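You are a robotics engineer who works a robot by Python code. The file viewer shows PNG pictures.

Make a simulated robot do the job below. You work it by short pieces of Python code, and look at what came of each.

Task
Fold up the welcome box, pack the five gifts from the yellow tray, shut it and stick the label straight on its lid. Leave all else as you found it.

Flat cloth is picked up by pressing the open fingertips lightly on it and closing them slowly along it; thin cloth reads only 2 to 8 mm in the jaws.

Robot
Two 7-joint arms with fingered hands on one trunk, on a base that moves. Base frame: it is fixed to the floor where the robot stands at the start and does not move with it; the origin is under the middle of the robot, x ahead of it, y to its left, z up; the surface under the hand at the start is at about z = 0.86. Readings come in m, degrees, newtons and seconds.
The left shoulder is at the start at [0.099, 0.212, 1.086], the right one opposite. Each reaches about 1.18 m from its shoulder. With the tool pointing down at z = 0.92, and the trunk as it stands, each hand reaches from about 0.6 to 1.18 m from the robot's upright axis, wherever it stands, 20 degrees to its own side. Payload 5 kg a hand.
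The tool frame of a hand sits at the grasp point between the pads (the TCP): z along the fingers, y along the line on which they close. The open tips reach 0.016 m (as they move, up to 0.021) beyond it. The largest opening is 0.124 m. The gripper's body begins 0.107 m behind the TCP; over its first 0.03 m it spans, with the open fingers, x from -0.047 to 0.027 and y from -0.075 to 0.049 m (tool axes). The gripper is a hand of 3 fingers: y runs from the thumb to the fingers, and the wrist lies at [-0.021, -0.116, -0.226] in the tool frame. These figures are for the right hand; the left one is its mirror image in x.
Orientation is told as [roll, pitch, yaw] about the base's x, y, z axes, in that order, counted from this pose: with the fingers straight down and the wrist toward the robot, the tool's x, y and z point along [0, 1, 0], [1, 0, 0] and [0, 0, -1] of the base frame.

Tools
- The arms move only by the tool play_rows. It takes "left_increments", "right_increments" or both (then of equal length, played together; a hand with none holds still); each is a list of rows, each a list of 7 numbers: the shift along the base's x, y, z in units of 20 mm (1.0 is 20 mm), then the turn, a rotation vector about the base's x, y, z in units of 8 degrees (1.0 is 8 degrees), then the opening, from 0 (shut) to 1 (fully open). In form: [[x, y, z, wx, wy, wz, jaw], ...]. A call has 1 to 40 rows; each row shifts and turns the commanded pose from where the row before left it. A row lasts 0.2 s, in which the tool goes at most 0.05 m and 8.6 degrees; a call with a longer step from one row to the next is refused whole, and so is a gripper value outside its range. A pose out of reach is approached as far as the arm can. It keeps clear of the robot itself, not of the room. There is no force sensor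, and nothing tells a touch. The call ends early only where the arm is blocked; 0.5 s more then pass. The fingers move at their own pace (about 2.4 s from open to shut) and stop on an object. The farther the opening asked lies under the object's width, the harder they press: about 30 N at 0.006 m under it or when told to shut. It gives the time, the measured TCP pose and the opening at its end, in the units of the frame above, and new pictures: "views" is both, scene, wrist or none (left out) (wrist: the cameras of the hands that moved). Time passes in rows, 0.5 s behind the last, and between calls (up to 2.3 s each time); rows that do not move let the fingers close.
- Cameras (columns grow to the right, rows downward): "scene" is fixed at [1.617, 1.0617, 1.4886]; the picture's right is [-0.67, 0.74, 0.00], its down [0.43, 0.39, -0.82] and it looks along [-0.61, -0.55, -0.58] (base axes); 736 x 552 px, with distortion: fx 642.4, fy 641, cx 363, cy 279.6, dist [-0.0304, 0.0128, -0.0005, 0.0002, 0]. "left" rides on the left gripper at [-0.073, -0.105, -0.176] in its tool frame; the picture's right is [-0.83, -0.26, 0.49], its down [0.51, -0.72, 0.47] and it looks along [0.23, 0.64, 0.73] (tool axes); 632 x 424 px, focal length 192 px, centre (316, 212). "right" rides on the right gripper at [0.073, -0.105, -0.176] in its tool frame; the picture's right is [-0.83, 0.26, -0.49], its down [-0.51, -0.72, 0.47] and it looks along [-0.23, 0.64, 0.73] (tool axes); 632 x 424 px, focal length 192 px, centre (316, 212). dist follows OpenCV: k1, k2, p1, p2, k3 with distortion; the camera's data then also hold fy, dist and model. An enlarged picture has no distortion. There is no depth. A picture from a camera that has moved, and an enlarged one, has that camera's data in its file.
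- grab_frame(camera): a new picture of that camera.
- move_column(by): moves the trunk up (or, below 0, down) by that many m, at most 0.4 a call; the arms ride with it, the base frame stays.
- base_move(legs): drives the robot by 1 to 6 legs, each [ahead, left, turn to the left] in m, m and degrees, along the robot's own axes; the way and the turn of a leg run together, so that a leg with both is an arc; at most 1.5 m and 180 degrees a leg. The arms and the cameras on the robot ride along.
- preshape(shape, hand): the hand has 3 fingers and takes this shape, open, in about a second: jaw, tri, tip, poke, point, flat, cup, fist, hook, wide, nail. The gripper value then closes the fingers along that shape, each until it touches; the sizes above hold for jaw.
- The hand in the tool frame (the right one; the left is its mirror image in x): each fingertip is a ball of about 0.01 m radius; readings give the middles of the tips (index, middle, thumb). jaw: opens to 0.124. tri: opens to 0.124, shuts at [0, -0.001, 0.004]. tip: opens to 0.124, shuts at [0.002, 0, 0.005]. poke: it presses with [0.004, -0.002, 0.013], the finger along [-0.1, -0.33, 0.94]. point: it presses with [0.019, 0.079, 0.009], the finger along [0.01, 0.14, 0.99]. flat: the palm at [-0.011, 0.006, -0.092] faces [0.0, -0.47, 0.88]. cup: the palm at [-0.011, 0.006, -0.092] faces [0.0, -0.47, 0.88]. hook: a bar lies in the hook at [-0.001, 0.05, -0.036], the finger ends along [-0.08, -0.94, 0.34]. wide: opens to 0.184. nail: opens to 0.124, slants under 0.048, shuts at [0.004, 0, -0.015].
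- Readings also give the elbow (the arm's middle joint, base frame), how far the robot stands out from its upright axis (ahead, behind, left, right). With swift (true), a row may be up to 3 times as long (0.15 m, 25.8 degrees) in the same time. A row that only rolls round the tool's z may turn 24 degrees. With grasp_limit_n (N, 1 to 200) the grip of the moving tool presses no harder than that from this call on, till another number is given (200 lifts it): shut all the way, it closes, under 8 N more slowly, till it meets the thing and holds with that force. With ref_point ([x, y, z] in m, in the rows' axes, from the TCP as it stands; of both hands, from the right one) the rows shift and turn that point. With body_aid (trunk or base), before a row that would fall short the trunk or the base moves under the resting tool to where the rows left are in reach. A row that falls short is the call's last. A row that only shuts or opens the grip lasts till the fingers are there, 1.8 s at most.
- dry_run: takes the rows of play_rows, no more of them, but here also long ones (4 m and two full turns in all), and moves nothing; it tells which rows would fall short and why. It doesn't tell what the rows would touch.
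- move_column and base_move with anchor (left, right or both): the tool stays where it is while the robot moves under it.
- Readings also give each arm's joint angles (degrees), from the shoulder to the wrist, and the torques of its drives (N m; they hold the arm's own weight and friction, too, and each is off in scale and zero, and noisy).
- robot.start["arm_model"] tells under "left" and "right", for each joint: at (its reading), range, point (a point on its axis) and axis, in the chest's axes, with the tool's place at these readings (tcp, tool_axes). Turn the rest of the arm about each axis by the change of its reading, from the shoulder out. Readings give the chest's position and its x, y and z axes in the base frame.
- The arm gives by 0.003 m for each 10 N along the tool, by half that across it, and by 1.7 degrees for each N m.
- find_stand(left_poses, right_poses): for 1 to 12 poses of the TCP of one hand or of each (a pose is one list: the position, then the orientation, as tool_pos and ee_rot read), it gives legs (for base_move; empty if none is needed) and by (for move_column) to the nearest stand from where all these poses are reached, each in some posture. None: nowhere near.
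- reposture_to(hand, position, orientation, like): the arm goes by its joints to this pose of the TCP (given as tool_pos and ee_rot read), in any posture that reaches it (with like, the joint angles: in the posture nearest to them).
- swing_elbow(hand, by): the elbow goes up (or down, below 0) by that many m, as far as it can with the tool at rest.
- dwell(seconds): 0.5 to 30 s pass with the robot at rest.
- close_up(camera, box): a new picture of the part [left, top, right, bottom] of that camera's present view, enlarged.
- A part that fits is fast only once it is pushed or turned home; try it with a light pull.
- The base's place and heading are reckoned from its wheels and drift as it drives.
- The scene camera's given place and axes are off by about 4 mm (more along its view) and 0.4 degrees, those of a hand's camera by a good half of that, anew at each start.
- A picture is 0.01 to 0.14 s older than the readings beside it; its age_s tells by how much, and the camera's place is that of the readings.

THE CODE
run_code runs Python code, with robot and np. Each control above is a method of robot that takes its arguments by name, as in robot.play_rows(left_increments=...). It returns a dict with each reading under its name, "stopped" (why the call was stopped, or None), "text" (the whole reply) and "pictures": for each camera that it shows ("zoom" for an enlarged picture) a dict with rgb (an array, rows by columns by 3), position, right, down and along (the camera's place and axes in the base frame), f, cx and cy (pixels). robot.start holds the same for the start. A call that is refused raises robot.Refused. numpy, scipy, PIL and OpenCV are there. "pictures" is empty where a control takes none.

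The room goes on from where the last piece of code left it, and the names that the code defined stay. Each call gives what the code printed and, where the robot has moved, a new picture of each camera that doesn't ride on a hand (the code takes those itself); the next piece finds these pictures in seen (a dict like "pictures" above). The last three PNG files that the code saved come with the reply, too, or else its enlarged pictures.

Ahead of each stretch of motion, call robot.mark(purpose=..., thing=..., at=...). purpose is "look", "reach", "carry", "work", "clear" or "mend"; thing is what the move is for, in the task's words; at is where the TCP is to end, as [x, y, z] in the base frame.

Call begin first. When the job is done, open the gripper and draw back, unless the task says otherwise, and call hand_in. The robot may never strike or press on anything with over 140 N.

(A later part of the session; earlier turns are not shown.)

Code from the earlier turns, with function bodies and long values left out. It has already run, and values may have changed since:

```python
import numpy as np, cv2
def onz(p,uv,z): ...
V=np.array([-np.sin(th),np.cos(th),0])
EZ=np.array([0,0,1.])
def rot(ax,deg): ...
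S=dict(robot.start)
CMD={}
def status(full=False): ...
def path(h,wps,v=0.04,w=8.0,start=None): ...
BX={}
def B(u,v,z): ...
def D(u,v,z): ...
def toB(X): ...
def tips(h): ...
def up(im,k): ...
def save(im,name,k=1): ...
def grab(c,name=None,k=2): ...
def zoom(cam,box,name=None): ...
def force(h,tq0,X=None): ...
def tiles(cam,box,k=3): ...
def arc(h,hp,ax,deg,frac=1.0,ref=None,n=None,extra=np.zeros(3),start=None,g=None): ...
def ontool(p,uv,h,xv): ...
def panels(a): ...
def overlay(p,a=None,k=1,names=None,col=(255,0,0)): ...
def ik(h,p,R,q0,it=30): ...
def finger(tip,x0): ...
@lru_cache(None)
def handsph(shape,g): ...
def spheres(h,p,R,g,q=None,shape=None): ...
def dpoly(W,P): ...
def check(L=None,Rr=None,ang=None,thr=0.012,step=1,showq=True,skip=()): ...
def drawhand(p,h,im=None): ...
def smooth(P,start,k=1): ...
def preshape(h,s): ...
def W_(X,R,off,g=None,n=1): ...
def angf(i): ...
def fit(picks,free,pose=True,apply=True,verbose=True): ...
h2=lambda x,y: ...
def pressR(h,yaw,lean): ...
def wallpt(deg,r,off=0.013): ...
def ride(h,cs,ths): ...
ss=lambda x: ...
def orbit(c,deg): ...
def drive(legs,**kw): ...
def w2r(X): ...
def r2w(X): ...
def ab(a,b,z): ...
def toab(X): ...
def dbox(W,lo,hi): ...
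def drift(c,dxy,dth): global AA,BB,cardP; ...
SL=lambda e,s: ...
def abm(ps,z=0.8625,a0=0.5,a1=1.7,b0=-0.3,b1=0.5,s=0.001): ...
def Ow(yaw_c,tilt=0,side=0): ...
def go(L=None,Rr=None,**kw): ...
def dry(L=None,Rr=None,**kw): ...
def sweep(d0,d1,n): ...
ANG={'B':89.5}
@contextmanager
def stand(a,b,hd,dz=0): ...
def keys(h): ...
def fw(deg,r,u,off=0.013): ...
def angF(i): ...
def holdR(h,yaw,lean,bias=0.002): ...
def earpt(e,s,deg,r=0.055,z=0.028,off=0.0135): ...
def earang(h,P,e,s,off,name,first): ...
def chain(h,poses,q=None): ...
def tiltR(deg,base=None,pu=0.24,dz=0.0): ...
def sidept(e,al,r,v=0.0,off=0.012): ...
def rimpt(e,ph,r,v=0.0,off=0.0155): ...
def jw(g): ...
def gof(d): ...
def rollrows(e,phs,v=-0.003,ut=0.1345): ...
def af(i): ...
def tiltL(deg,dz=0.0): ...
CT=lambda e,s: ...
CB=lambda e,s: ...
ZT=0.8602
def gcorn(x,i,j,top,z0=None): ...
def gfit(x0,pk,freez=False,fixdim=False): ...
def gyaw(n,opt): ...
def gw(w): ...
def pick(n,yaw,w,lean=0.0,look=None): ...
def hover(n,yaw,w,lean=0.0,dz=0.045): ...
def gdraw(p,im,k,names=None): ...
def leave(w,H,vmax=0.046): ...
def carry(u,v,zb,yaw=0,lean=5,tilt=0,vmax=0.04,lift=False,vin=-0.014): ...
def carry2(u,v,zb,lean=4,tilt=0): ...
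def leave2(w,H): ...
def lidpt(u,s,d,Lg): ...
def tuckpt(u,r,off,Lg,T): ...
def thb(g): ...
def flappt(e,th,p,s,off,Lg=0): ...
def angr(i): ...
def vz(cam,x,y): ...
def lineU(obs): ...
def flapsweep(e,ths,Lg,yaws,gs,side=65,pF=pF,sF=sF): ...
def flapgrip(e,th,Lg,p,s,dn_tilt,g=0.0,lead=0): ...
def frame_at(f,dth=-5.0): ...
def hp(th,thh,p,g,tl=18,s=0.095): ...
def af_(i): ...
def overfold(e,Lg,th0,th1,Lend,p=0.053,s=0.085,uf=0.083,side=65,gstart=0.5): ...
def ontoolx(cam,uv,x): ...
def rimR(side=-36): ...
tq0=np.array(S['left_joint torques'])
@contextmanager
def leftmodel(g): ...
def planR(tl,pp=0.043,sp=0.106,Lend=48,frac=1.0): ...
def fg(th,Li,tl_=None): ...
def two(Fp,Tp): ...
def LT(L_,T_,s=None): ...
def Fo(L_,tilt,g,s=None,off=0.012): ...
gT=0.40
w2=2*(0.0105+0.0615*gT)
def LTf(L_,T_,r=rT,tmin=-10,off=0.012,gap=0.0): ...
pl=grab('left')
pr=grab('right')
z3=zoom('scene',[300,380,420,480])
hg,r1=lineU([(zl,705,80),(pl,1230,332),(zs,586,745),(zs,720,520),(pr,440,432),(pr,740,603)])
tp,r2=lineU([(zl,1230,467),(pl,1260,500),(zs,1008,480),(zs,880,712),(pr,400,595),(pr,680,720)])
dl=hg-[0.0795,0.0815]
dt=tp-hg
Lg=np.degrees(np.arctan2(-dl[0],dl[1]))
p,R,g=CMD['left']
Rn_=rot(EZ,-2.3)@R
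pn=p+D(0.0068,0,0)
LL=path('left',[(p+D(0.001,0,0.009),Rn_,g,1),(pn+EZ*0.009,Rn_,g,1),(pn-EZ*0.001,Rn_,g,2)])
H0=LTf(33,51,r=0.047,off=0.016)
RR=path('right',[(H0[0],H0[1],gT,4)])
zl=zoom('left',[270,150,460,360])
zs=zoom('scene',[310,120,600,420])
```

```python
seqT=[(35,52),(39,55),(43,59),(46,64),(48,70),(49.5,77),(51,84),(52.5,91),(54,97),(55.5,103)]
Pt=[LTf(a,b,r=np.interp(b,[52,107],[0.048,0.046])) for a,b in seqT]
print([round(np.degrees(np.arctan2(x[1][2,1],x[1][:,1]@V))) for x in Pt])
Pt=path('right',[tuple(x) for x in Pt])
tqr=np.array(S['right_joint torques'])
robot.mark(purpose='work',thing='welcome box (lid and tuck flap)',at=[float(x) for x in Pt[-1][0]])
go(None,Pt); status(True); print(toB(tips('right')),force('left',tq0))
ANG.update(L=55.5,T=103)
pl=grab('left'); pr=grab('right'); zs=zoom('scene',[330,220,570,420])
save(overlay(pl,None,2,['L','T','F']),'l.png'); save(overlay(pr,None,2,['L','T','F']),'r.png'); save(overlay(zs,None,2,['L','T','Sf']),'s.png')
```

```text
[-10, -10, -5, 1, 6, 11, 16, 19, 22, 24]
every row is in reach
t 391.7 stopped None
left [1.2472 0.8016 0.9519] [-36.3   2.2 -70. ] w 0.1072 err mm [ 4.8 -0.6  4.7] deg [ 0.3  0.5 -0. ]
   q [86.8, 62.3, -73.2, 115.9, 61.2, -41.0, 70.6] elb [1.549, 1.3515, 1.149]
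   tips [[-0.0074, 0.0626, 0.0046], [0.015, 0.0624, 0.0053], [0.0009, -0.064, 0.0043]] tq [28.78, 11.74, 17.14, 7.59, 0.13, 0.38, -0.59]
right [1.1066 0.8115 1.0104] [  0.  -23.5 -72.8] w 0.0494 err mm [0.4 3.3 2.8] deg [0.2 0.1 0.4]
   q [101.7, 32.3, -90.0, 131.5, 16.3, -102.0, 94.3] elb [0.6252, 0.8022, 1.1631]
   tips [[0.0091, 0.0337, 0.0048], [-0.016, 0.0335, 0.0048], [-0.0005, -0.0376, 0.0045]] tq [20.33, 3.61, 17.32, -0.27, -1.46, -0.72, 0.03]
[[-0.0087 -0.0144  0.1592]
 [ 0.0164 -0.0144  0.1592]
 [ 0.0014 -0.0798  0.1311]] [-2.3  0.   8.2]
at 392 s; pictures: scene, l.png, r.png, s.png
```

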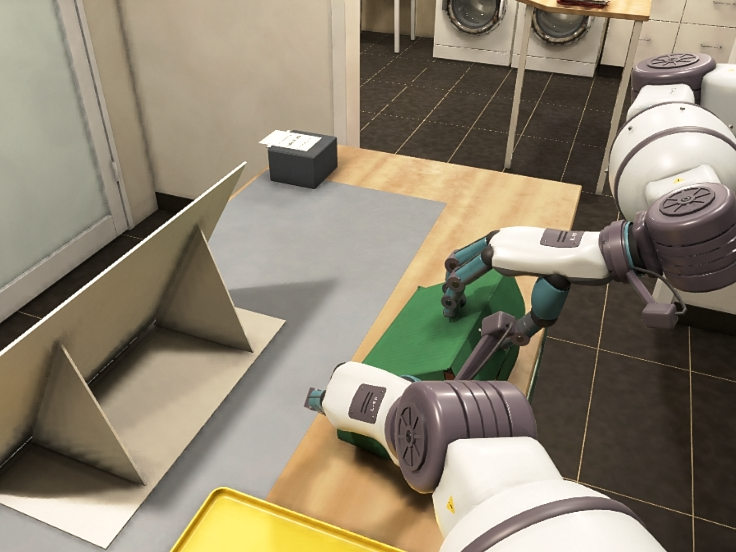

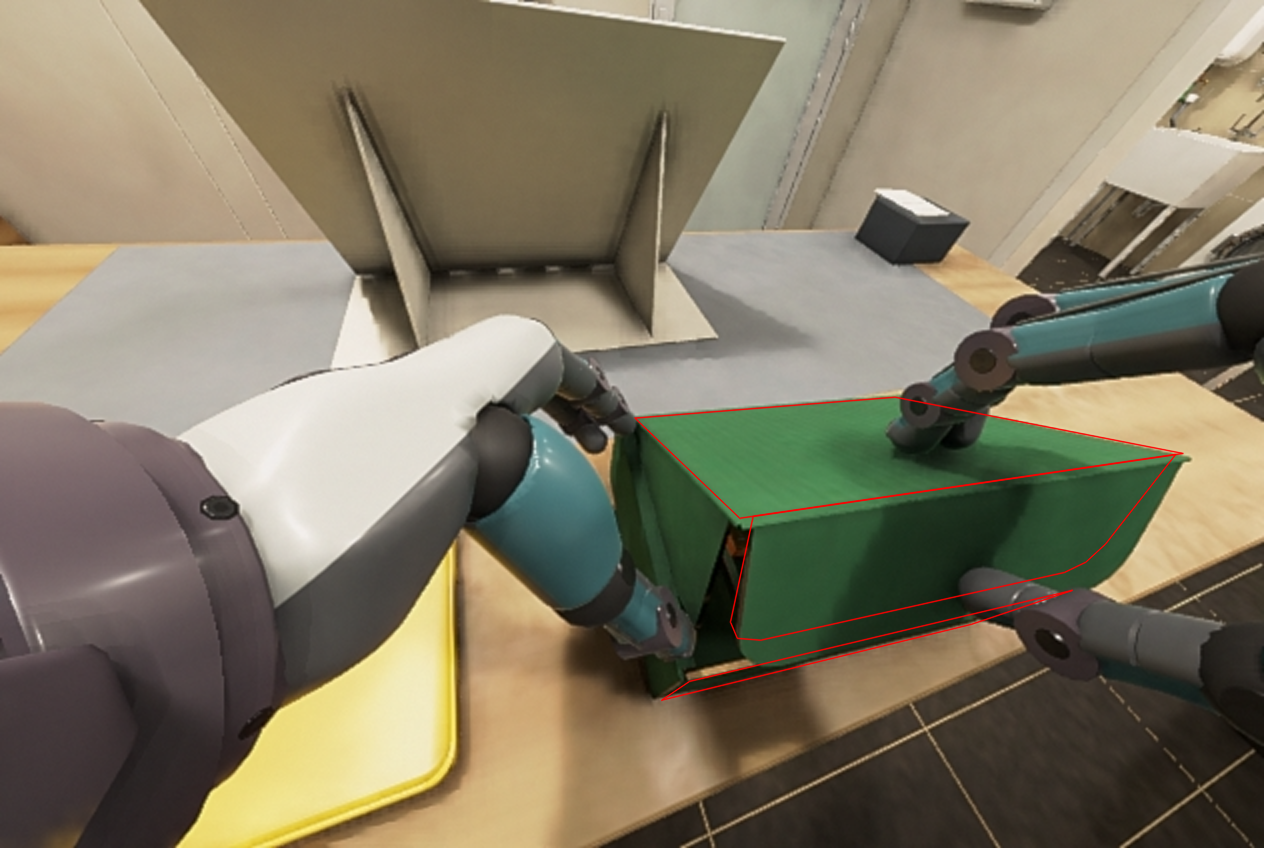

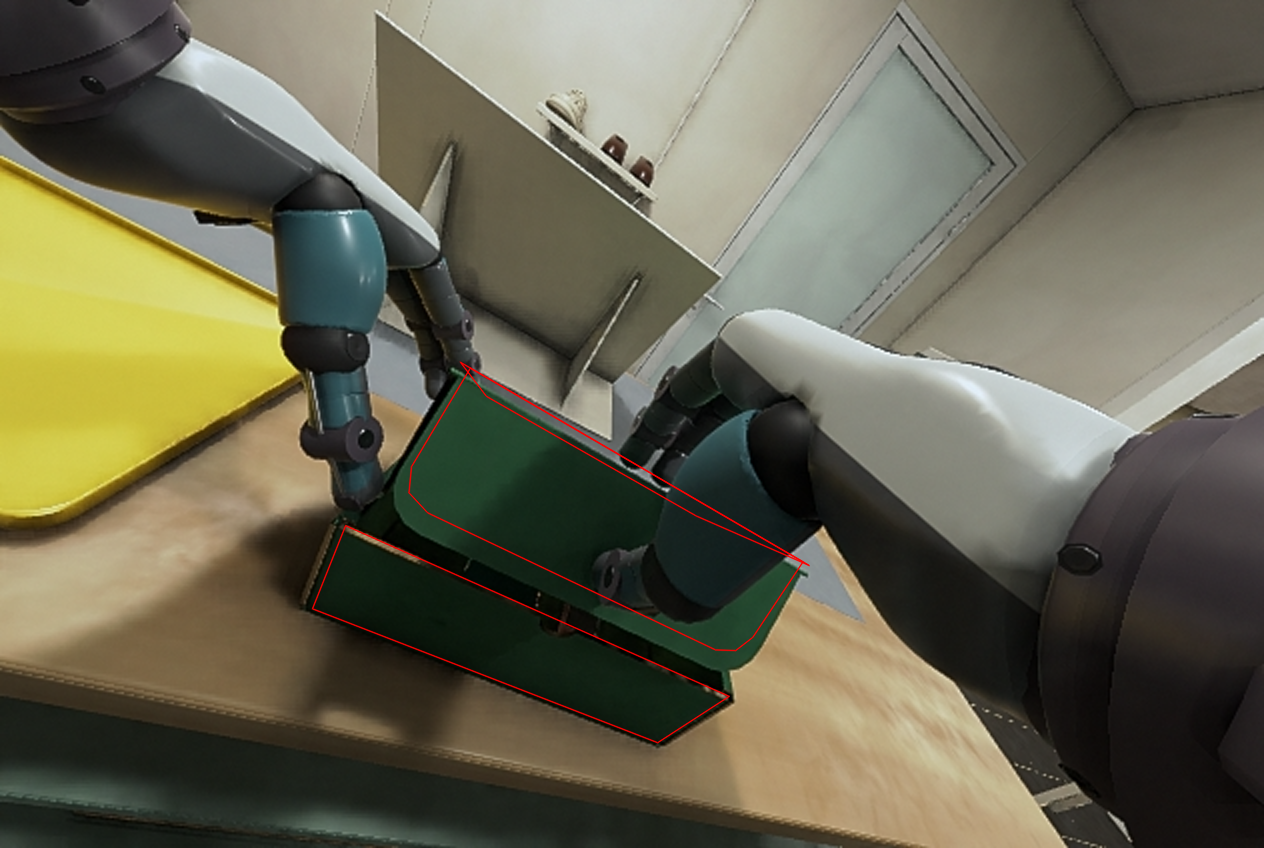

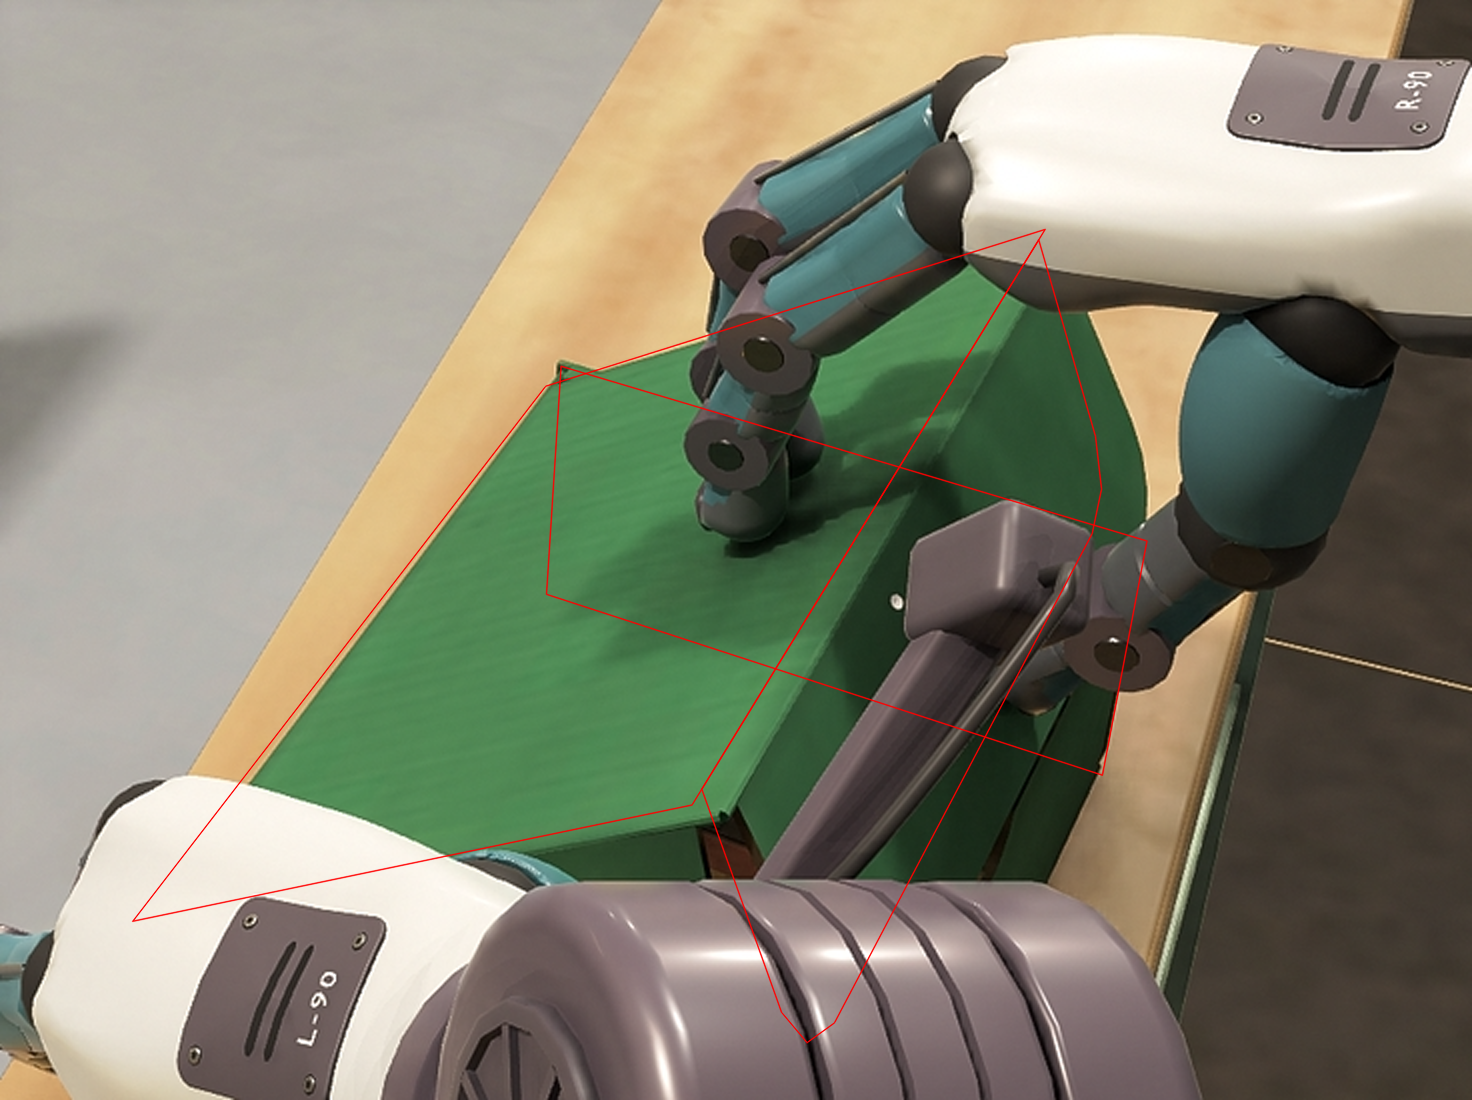

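```python
zl=zoom('left',[320,240,500,360]); save(cv2.convertScaleAbs(up(zl['rgb'],2),alpha=1.5),'l.png')
zr=zoom('right',[150,220,380,375]); save(cv2.convertScaleAbs(up(zr['rgb'],2),alpha=2.0),'r.png')
zs=zoom('scene',[470,290,550,390]); save(cv2.convertScaleAbs(up(zs['rgb'],2),alpha=1.5),'s.png')
```

```text
at 392 s; pictures: l.png, r.png, s.png
```

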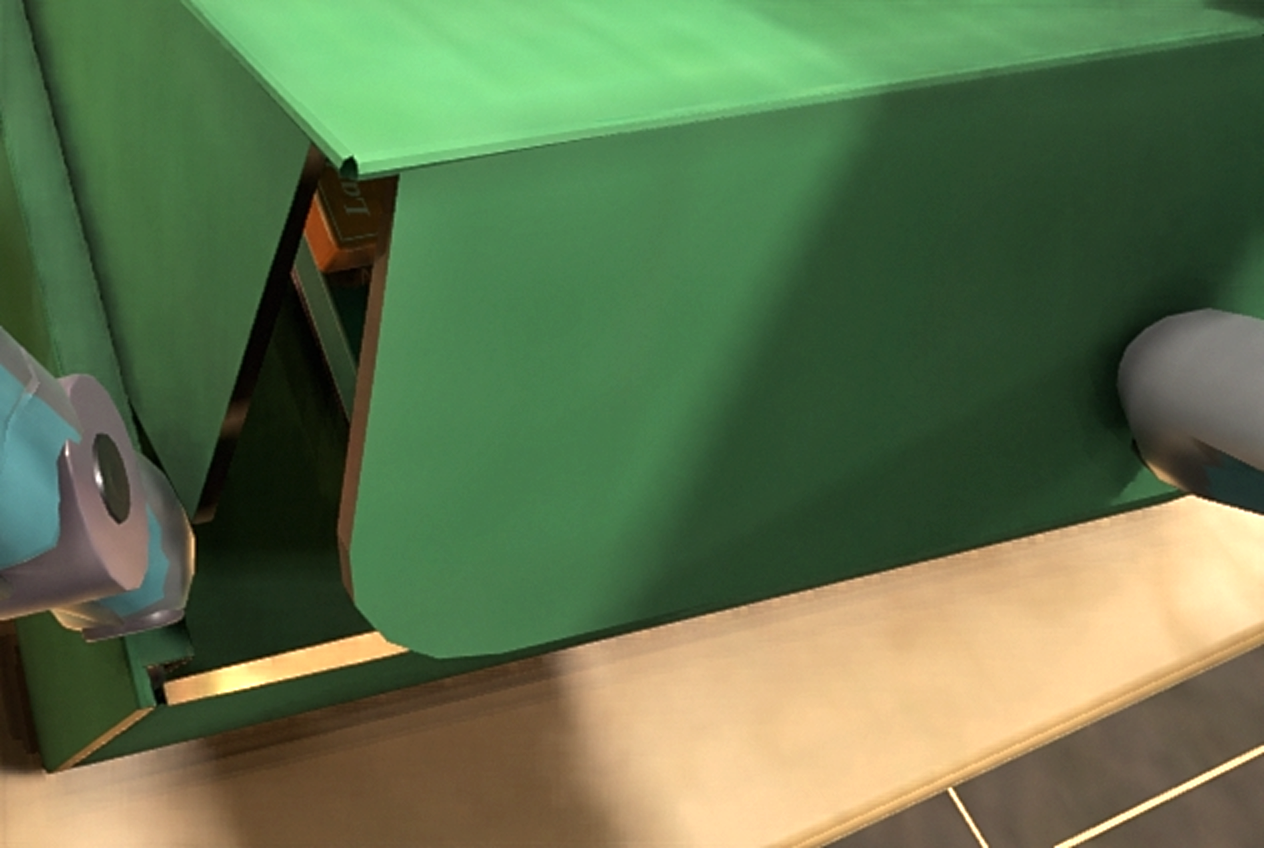

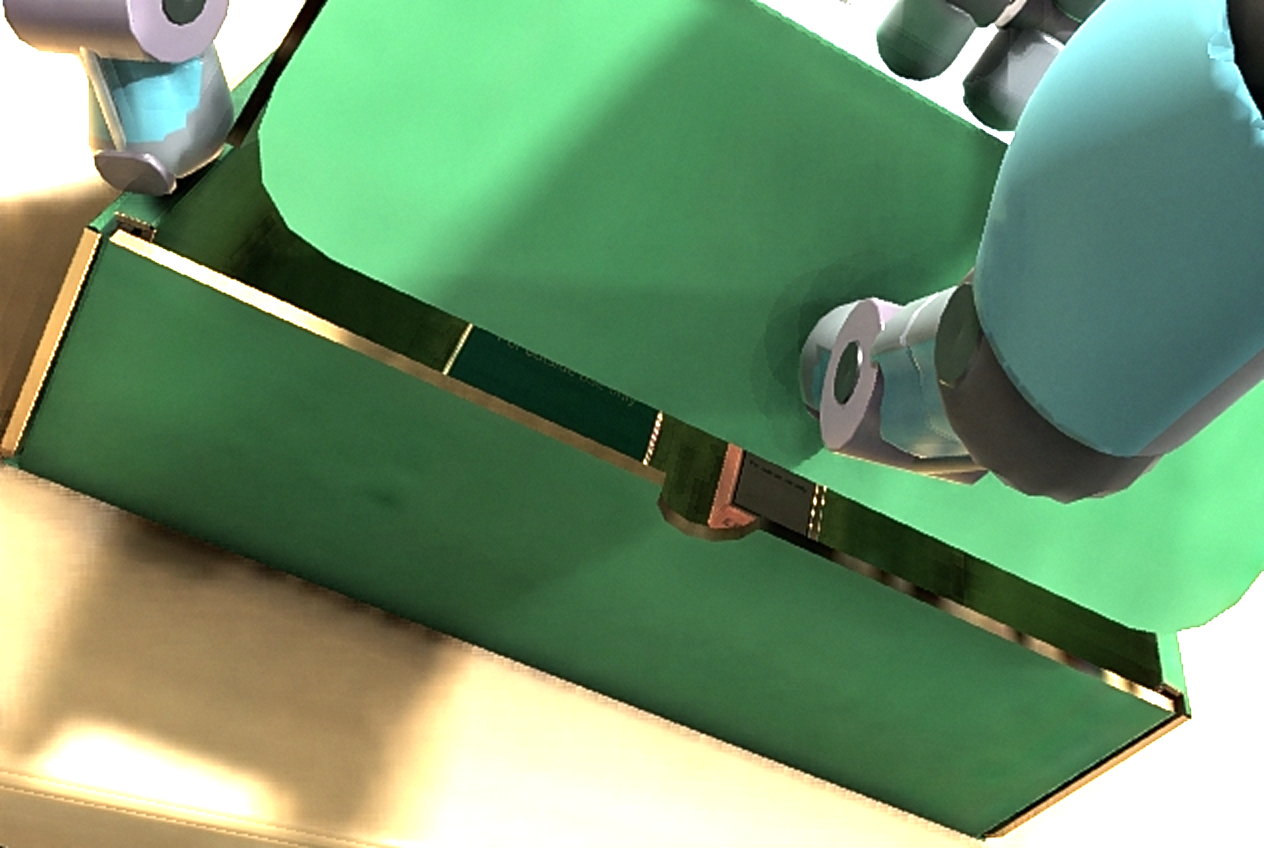

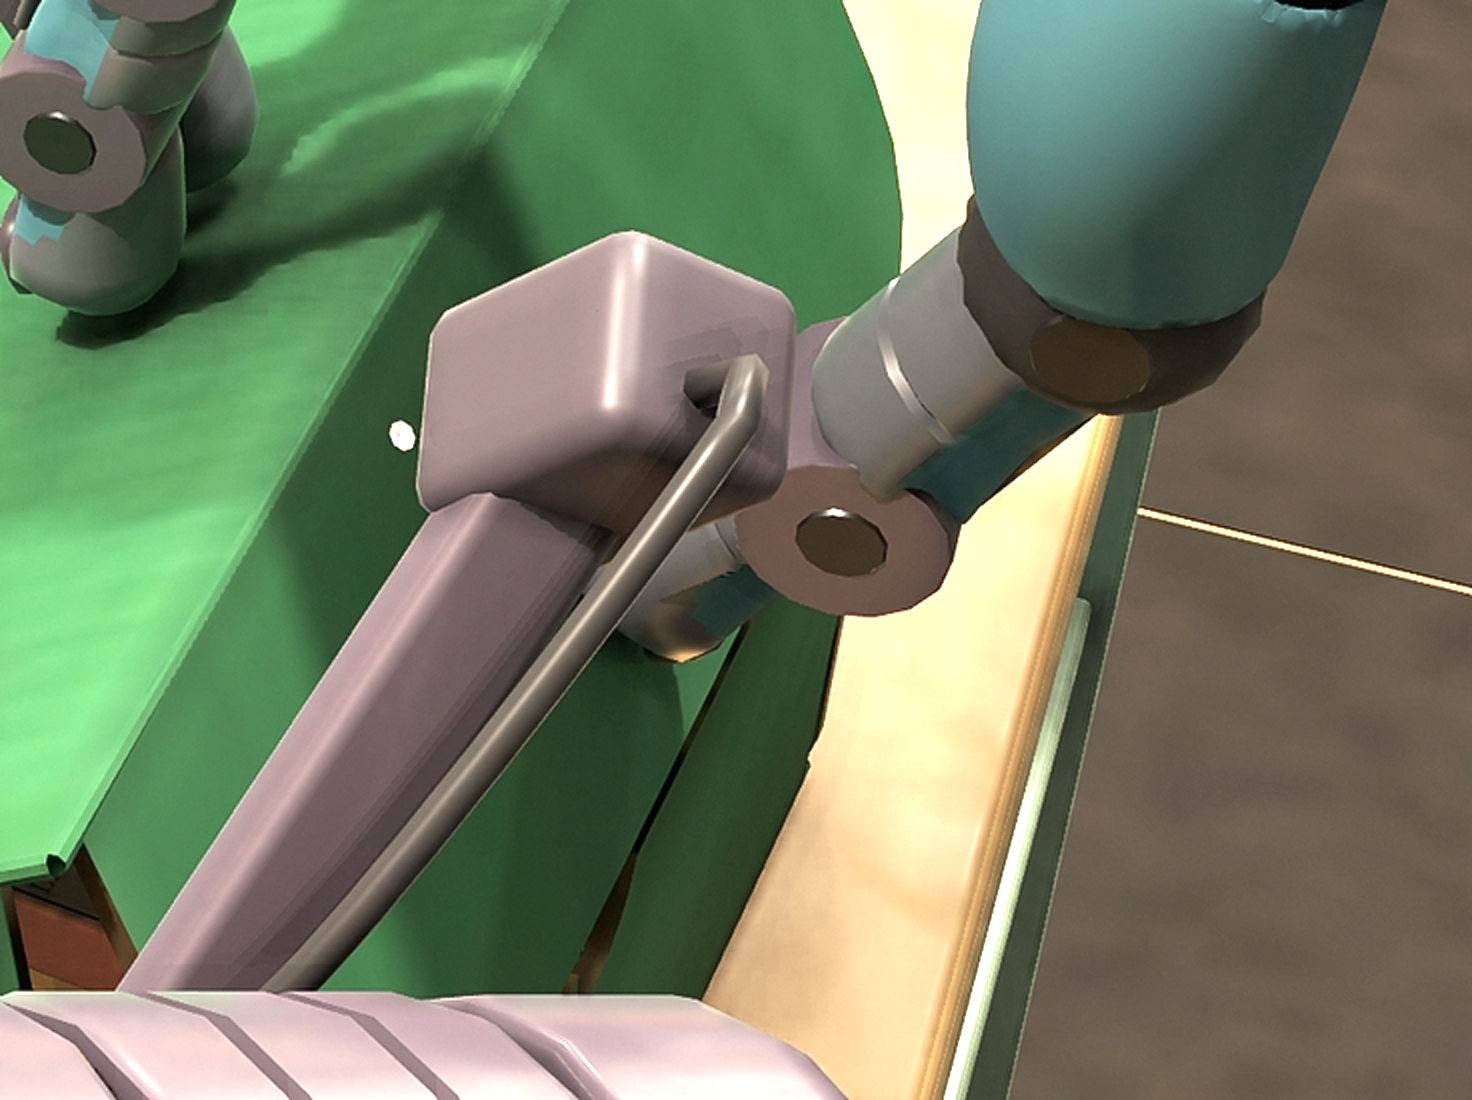

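```python
tp,r2=lineU([(zl,500,653),(zl,800,583),(zr,330,258),(zr,1130,628),(zs,745,625),(zs,600,910)])
wl,r3=lineU([(zl,165,683),(zl,370,633),(zr,120,230),(zr,1170,700)])
hg,r1=lineU([(zl,350,166),(zr,760,5),(zr,1000,143),(zs,56,862)])
print('tip outer',tp,r2,'wall inner',wl,r3,'hinge',hg,r1)
dl=hg-[0.0795,0.0815]; dt=tp-hg; Lg=np.degrees(np.arctan2(-dl[0],dl[1])); print(Lg,np.linalg.norm(dl),np.degrees(np.arctan2(-dt[0],dt[1]))%360-Lg,np.linalg.norm(dt))
print('thumb',toB(tips('right')[2]),'cmd',toB(CMD['right'][0]+CMD['right'][1]@[0,-w2/2,0.004]))
```

```text
tip outer [-0.0835  0.1013] [-0.7 -0.4 -0.4 -0.   0.8  0.7] wall inner [-0.0755  0.0746] [ 0.1 -0.1 -0.3  0.3] hinge [-0.0481  0.1665] [-1.9  0.1  0.1  1.7]
56.33311449881875 0.15337115407041083 95.25121191273146 0.07419075532487547
thumb [ 0.0014 -0.0798  0.1311] cmd [ 0.002  -0.0747  0.1296]
at 392 s; pictures: none, as the robot has not moved
```

```python
bias=D(0,0.005,-0.0015)
def LTb(a,b,r=0.046):
    x=LTf(a,b,r=r); x[0]=x[0]+bias; return x
Pt=[LTb(*x) for x in[(57,101),(58.5,105),(60.5,107.5),(62,107.5)]]
go(None,Pt); print(toB(tips('right')),force('left',tq0))
zl=zoom('left',[320,240,500,360]); save(cv2.convertScaleAbs(up(zl['rgb'],2),alpha=1.5),'l.png')
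zr=zoom('right',[140,200,390,375]); save(cv2.convertScaleAbs(up(zr['rgb'],2),alpha=1.8),'r.png')
```

```text
every row is in reach
[[-0.0074 -0.0116  0.1446]
 [ 0.0177 -0.0117  0.1444]
 [ 0.0022 -0.0717  0.1112]] [-2.7  3.3  4.9]
at 393 s; pictures: scene, l.png, r.png
```

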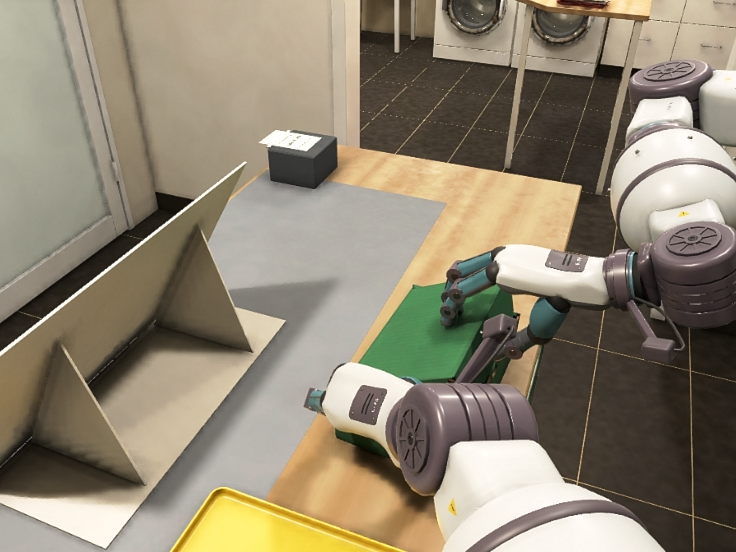

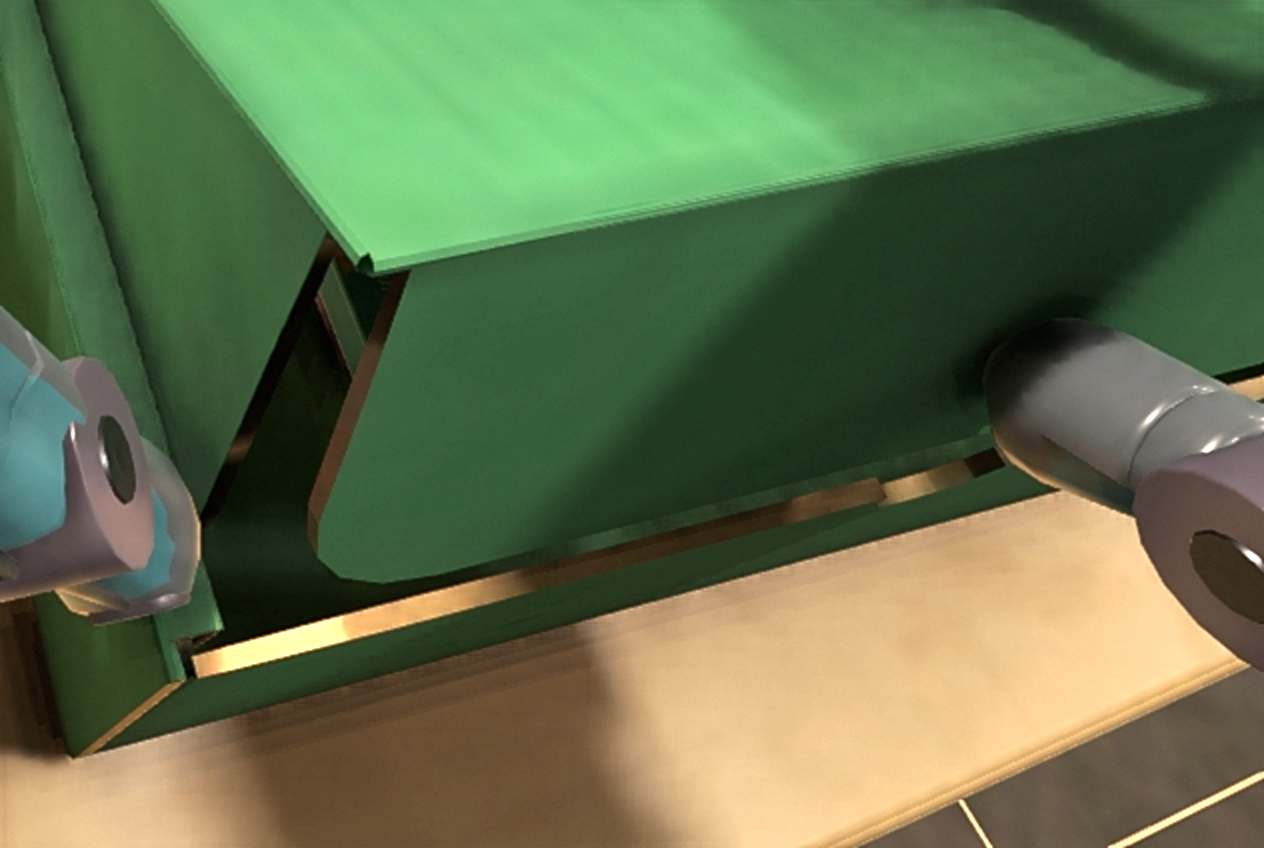

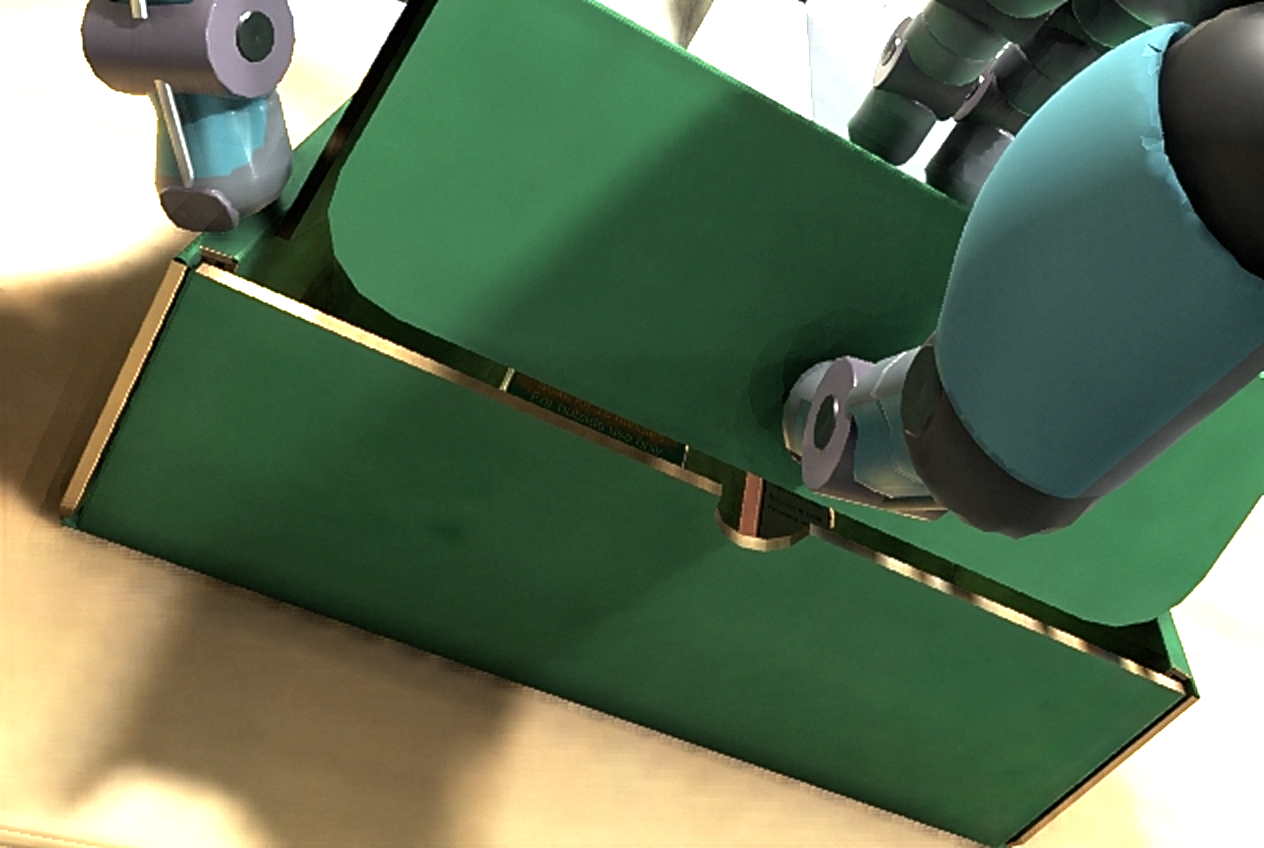

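```python
fit([(zl,CB(-1,-1),0,h2(72,757)),(zl,CT(-1,-1),0,h2(173,678)),(zr,CB(-1,-1),0,h2(62,522)),(zr,CT(-1,-1),0,h2(180,256)),(zr,CT(1,-1),0,h2(1197,690)),(zr,CB(1,-1),0,h2(1012,848))],[])
tp,r2=lineU([(zl,420,578),(zl,700,508),(zr,400,318),(zr,1080,618)])
wl,r3=lineU([(zl,193,654),(zl,875,479),(zr,205,263),(zr,1180,680)])
hg,r1=lineU([(zl,365,266),(zr,600,7),(zr,960,205)])
print('tip outer',tp,r2,'wall inner',wl,r3,'hinge',hg,r1)
dl=hg-[0.0795,0.0815]; dt=tp-hg; Lg=np.degrees(np.arctan2(-dl[0],dl[1])); print(Lg,np.linalg.norm(dl),np.degrees(np.arctan2(-dt[0],dt[1]))%360-Lg,np.linalg.norm(dt))
print('tips',toB(tips('right')),'cmd thumb',toB(CMD['right'][0]+CMD['right'][1]@[0,-w2/2,0.004]),toB(tips('left')))
```

```text
dxy,dth [ 1.1 -6.8  1.3] {} res mm [-0.8  1.9 -0.5  1.   0.8  0.2  1.9 -2.   1.9 -1.3 -1.5  0.7]
tip outer [-0.0753  0.0827] [-0.1  0.1 -0.1  0.1] wall inner [-0.0767  0.0781] [-0.1  0.1  0.3 -0.3] hinge [-0.0562  0.1539] [-0.   0.3 -0.3]
61.938937783687415 0.15383226455127785 103.0946616550194 0.07361893627187806
tips [[-0.0087 -0.0182  0.1446]
 [ 0.0164 -0.0189  0.1444]
 [-0.0005 -0.0786  0.1112]] cmd thumb [-0.0007 -0.0776  0.1088] [[-0.123   0.0622  0.0897]
 [-0.1425  0.0619  0.0752]
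 [-0.1274 -0.0624  0.0888]]
at 393 s; pictures: none, as the robot has not moved
```

```python
p,R,g=CMD['right']
Pt=[[p+D(0,0.002,-0.006),R,g],[p+D(0,0.0025,-0.013),R,g]]
go(None,Pt); print(toB(tips('right')),force('left',tq0))
zl=zoom('left',[320,240,500,360]); save(cv2.convertScaleAbs(up(zl['rgb'],2),alpha=1.5),'l.png')
zr=zoom('right',[140,200,390,375]); save(cv2.convertScaleAbs(up(zr['rgb'],2),alpha=1.8),'r.png')
```

```text
every row is in reach
[[-0.0094 -0.0157  0.1314]
 [ 0.0154 -0.0153  0.1328]
 [-0.0018 -0.0774  0.097 ]] [-2.2  1.6  5.3]
at 394 s; pictures: scene, l.png, r.png
```

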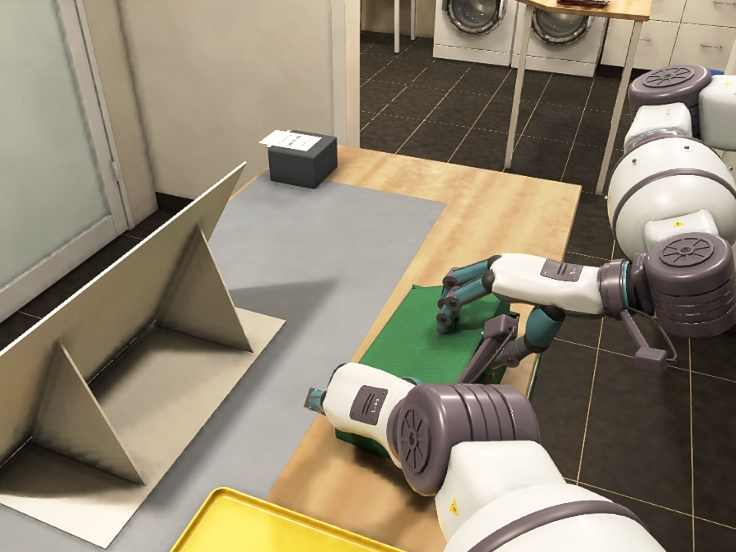

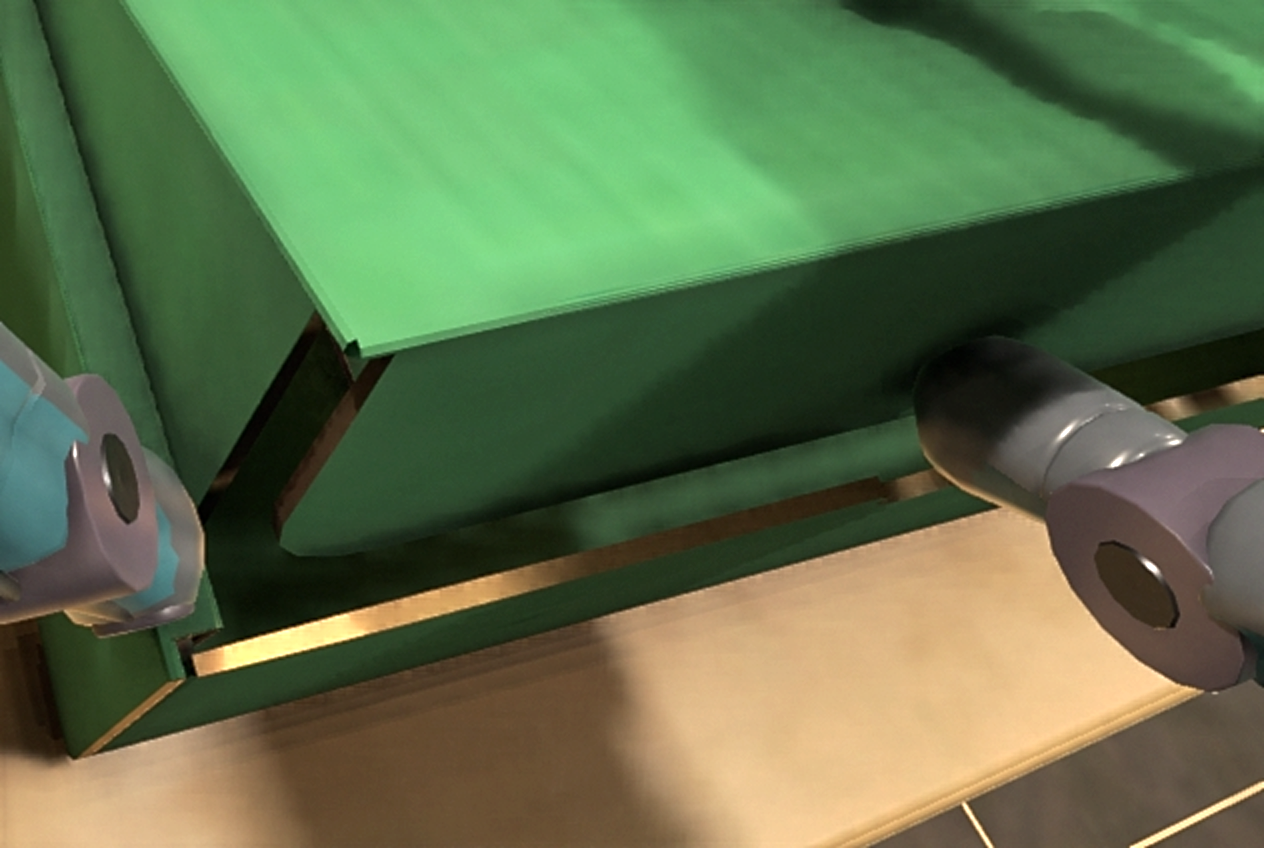

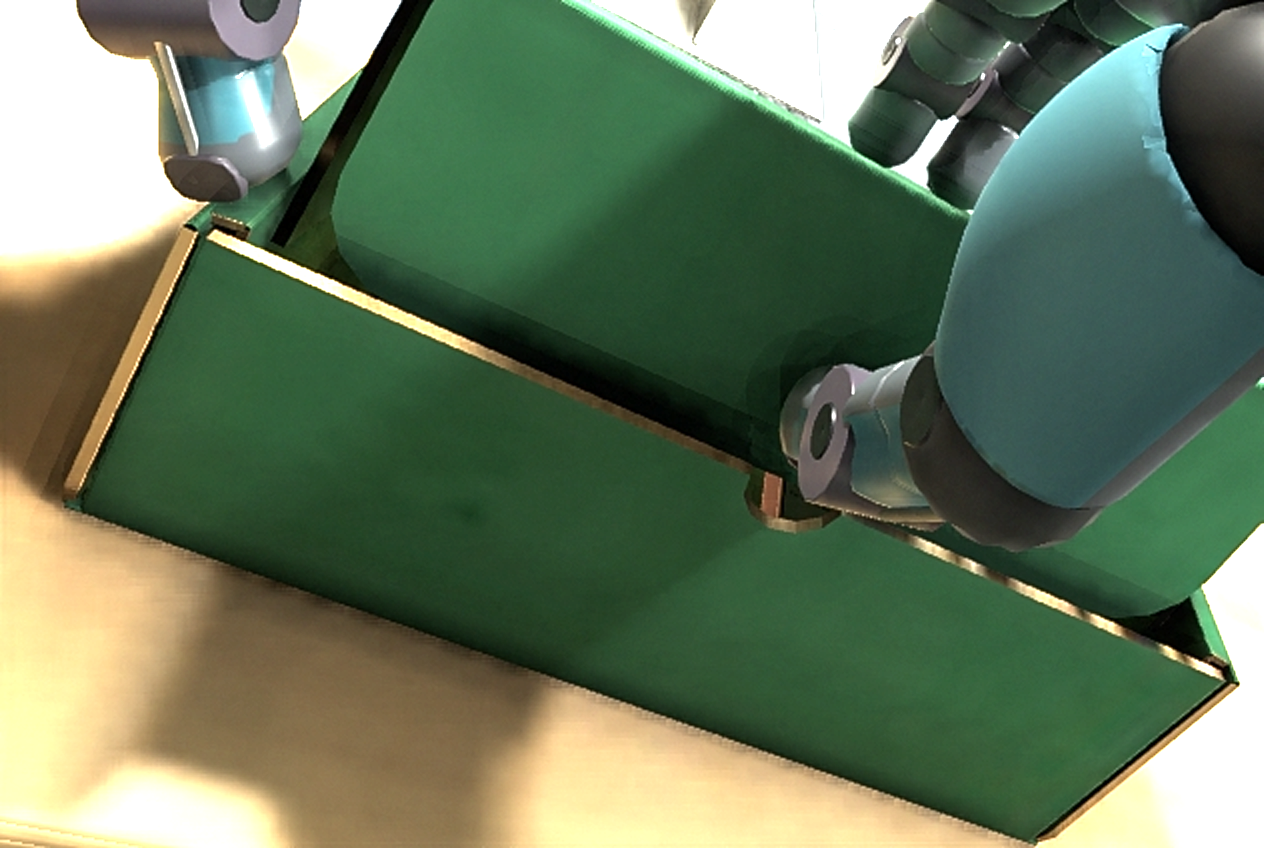

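```python
uT=-0.001
Pt=[Fo(a,t,gT,s=s,off=0.0095) for a,s,t in[(70.5,0.110,26),(74.5,0.114,22),(79,0.118,20),(84,0.122,20),(88,0.124,20),(90.5,0.125,20)]]
print(toB(CMD['right'][0]),[toB(x[0]).round(4) for x in Pt])
tqr=np.array(S['right_joint torques'])
robot.mark(purpose='work',thing='welcome box (press the lid shut)',at=[float(x) for x in Pt[-1][0]])
go(None,Pt); status(True); print(toB(tips('right')),force('left',tq0))
ANG.update(L=90,T=90)
pl=grab('left'); zl=zoom('left',[290,180,570,360]); save(cv2.convertScaleAbs(up(zl['rgb'],2),alpha=1.3),'l.png')
zr=zoom('right',[130,160,410,375]); save(cv2.convertScaleAbs(up(zr['rgb'],2),alpha=1.5),'r.png')
zs=zoom('scene',[330,260,570,440]); save(zs['rgb'],'s.png',2)
```

```text
[-0.     -0.0467  0.1168] [array([-0.001 , -0.0543,  0.1154]), array([-0.001 , -0.0619,  0.1117]), array([-0.001 , -0.0689,  0.1051]), array([-0.001 , -0.0752,  0.0955]), array([-0.001 , -0.0784,  0.0871]), array([-0.001 , -0.0799,  0.0817])]
every row is in reach
t 395.7 stopped None
left [1.2468 0.8007 0.9499] [-36.3   1.2 -69.9] w 0.1051 err mm [ 4.4 -1.5  2.7] deg [-0.6  0.1  0.1]
   q [86.3, 62.5, -73.1, 116.1, 59.8, -40.3, 71.2] elb [1.5484, 1.352, 1.1505]
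   tips [[-0.0078, 0.063, 0.0049], [0.015, 0.0624, 0.0053], [0.0001, -0.064, 0.0034]] tq [29.94, 11.13, 18.2, 8.36, 0.4, 0.46, -0.25]
right [1.0984 0.8346 0.943 ] [  0.2 -20.  -71.7] w 0.0514 err mm [ 0.4 -1.4  1.1] deg [ 0.1 -0.2  0.2]
   q [97.2, 32.7, -93.8, 131.4, 13.2, -99.7, 96.5] elb [0.6187, 0.8129, 1.1297]
   tips [[0.0088, 0.0348, 0.0053], [-0.0156, 0.0353, 0.0039], [0.0001, -0.0366, 0.0027]] tq [19.35, 3.78, 16.76, 4.06, -0.65, -0.62, -0.03]
[[-0.0098 -0.044   0.0898]
 [ 0.0146 -0.0439  0.0912]
 [-0.0009 -0.1119  0.0677]] [-2.5  1.3  6.1]
at 396 s; pictures: scene, l.png, r.png, s.png
```

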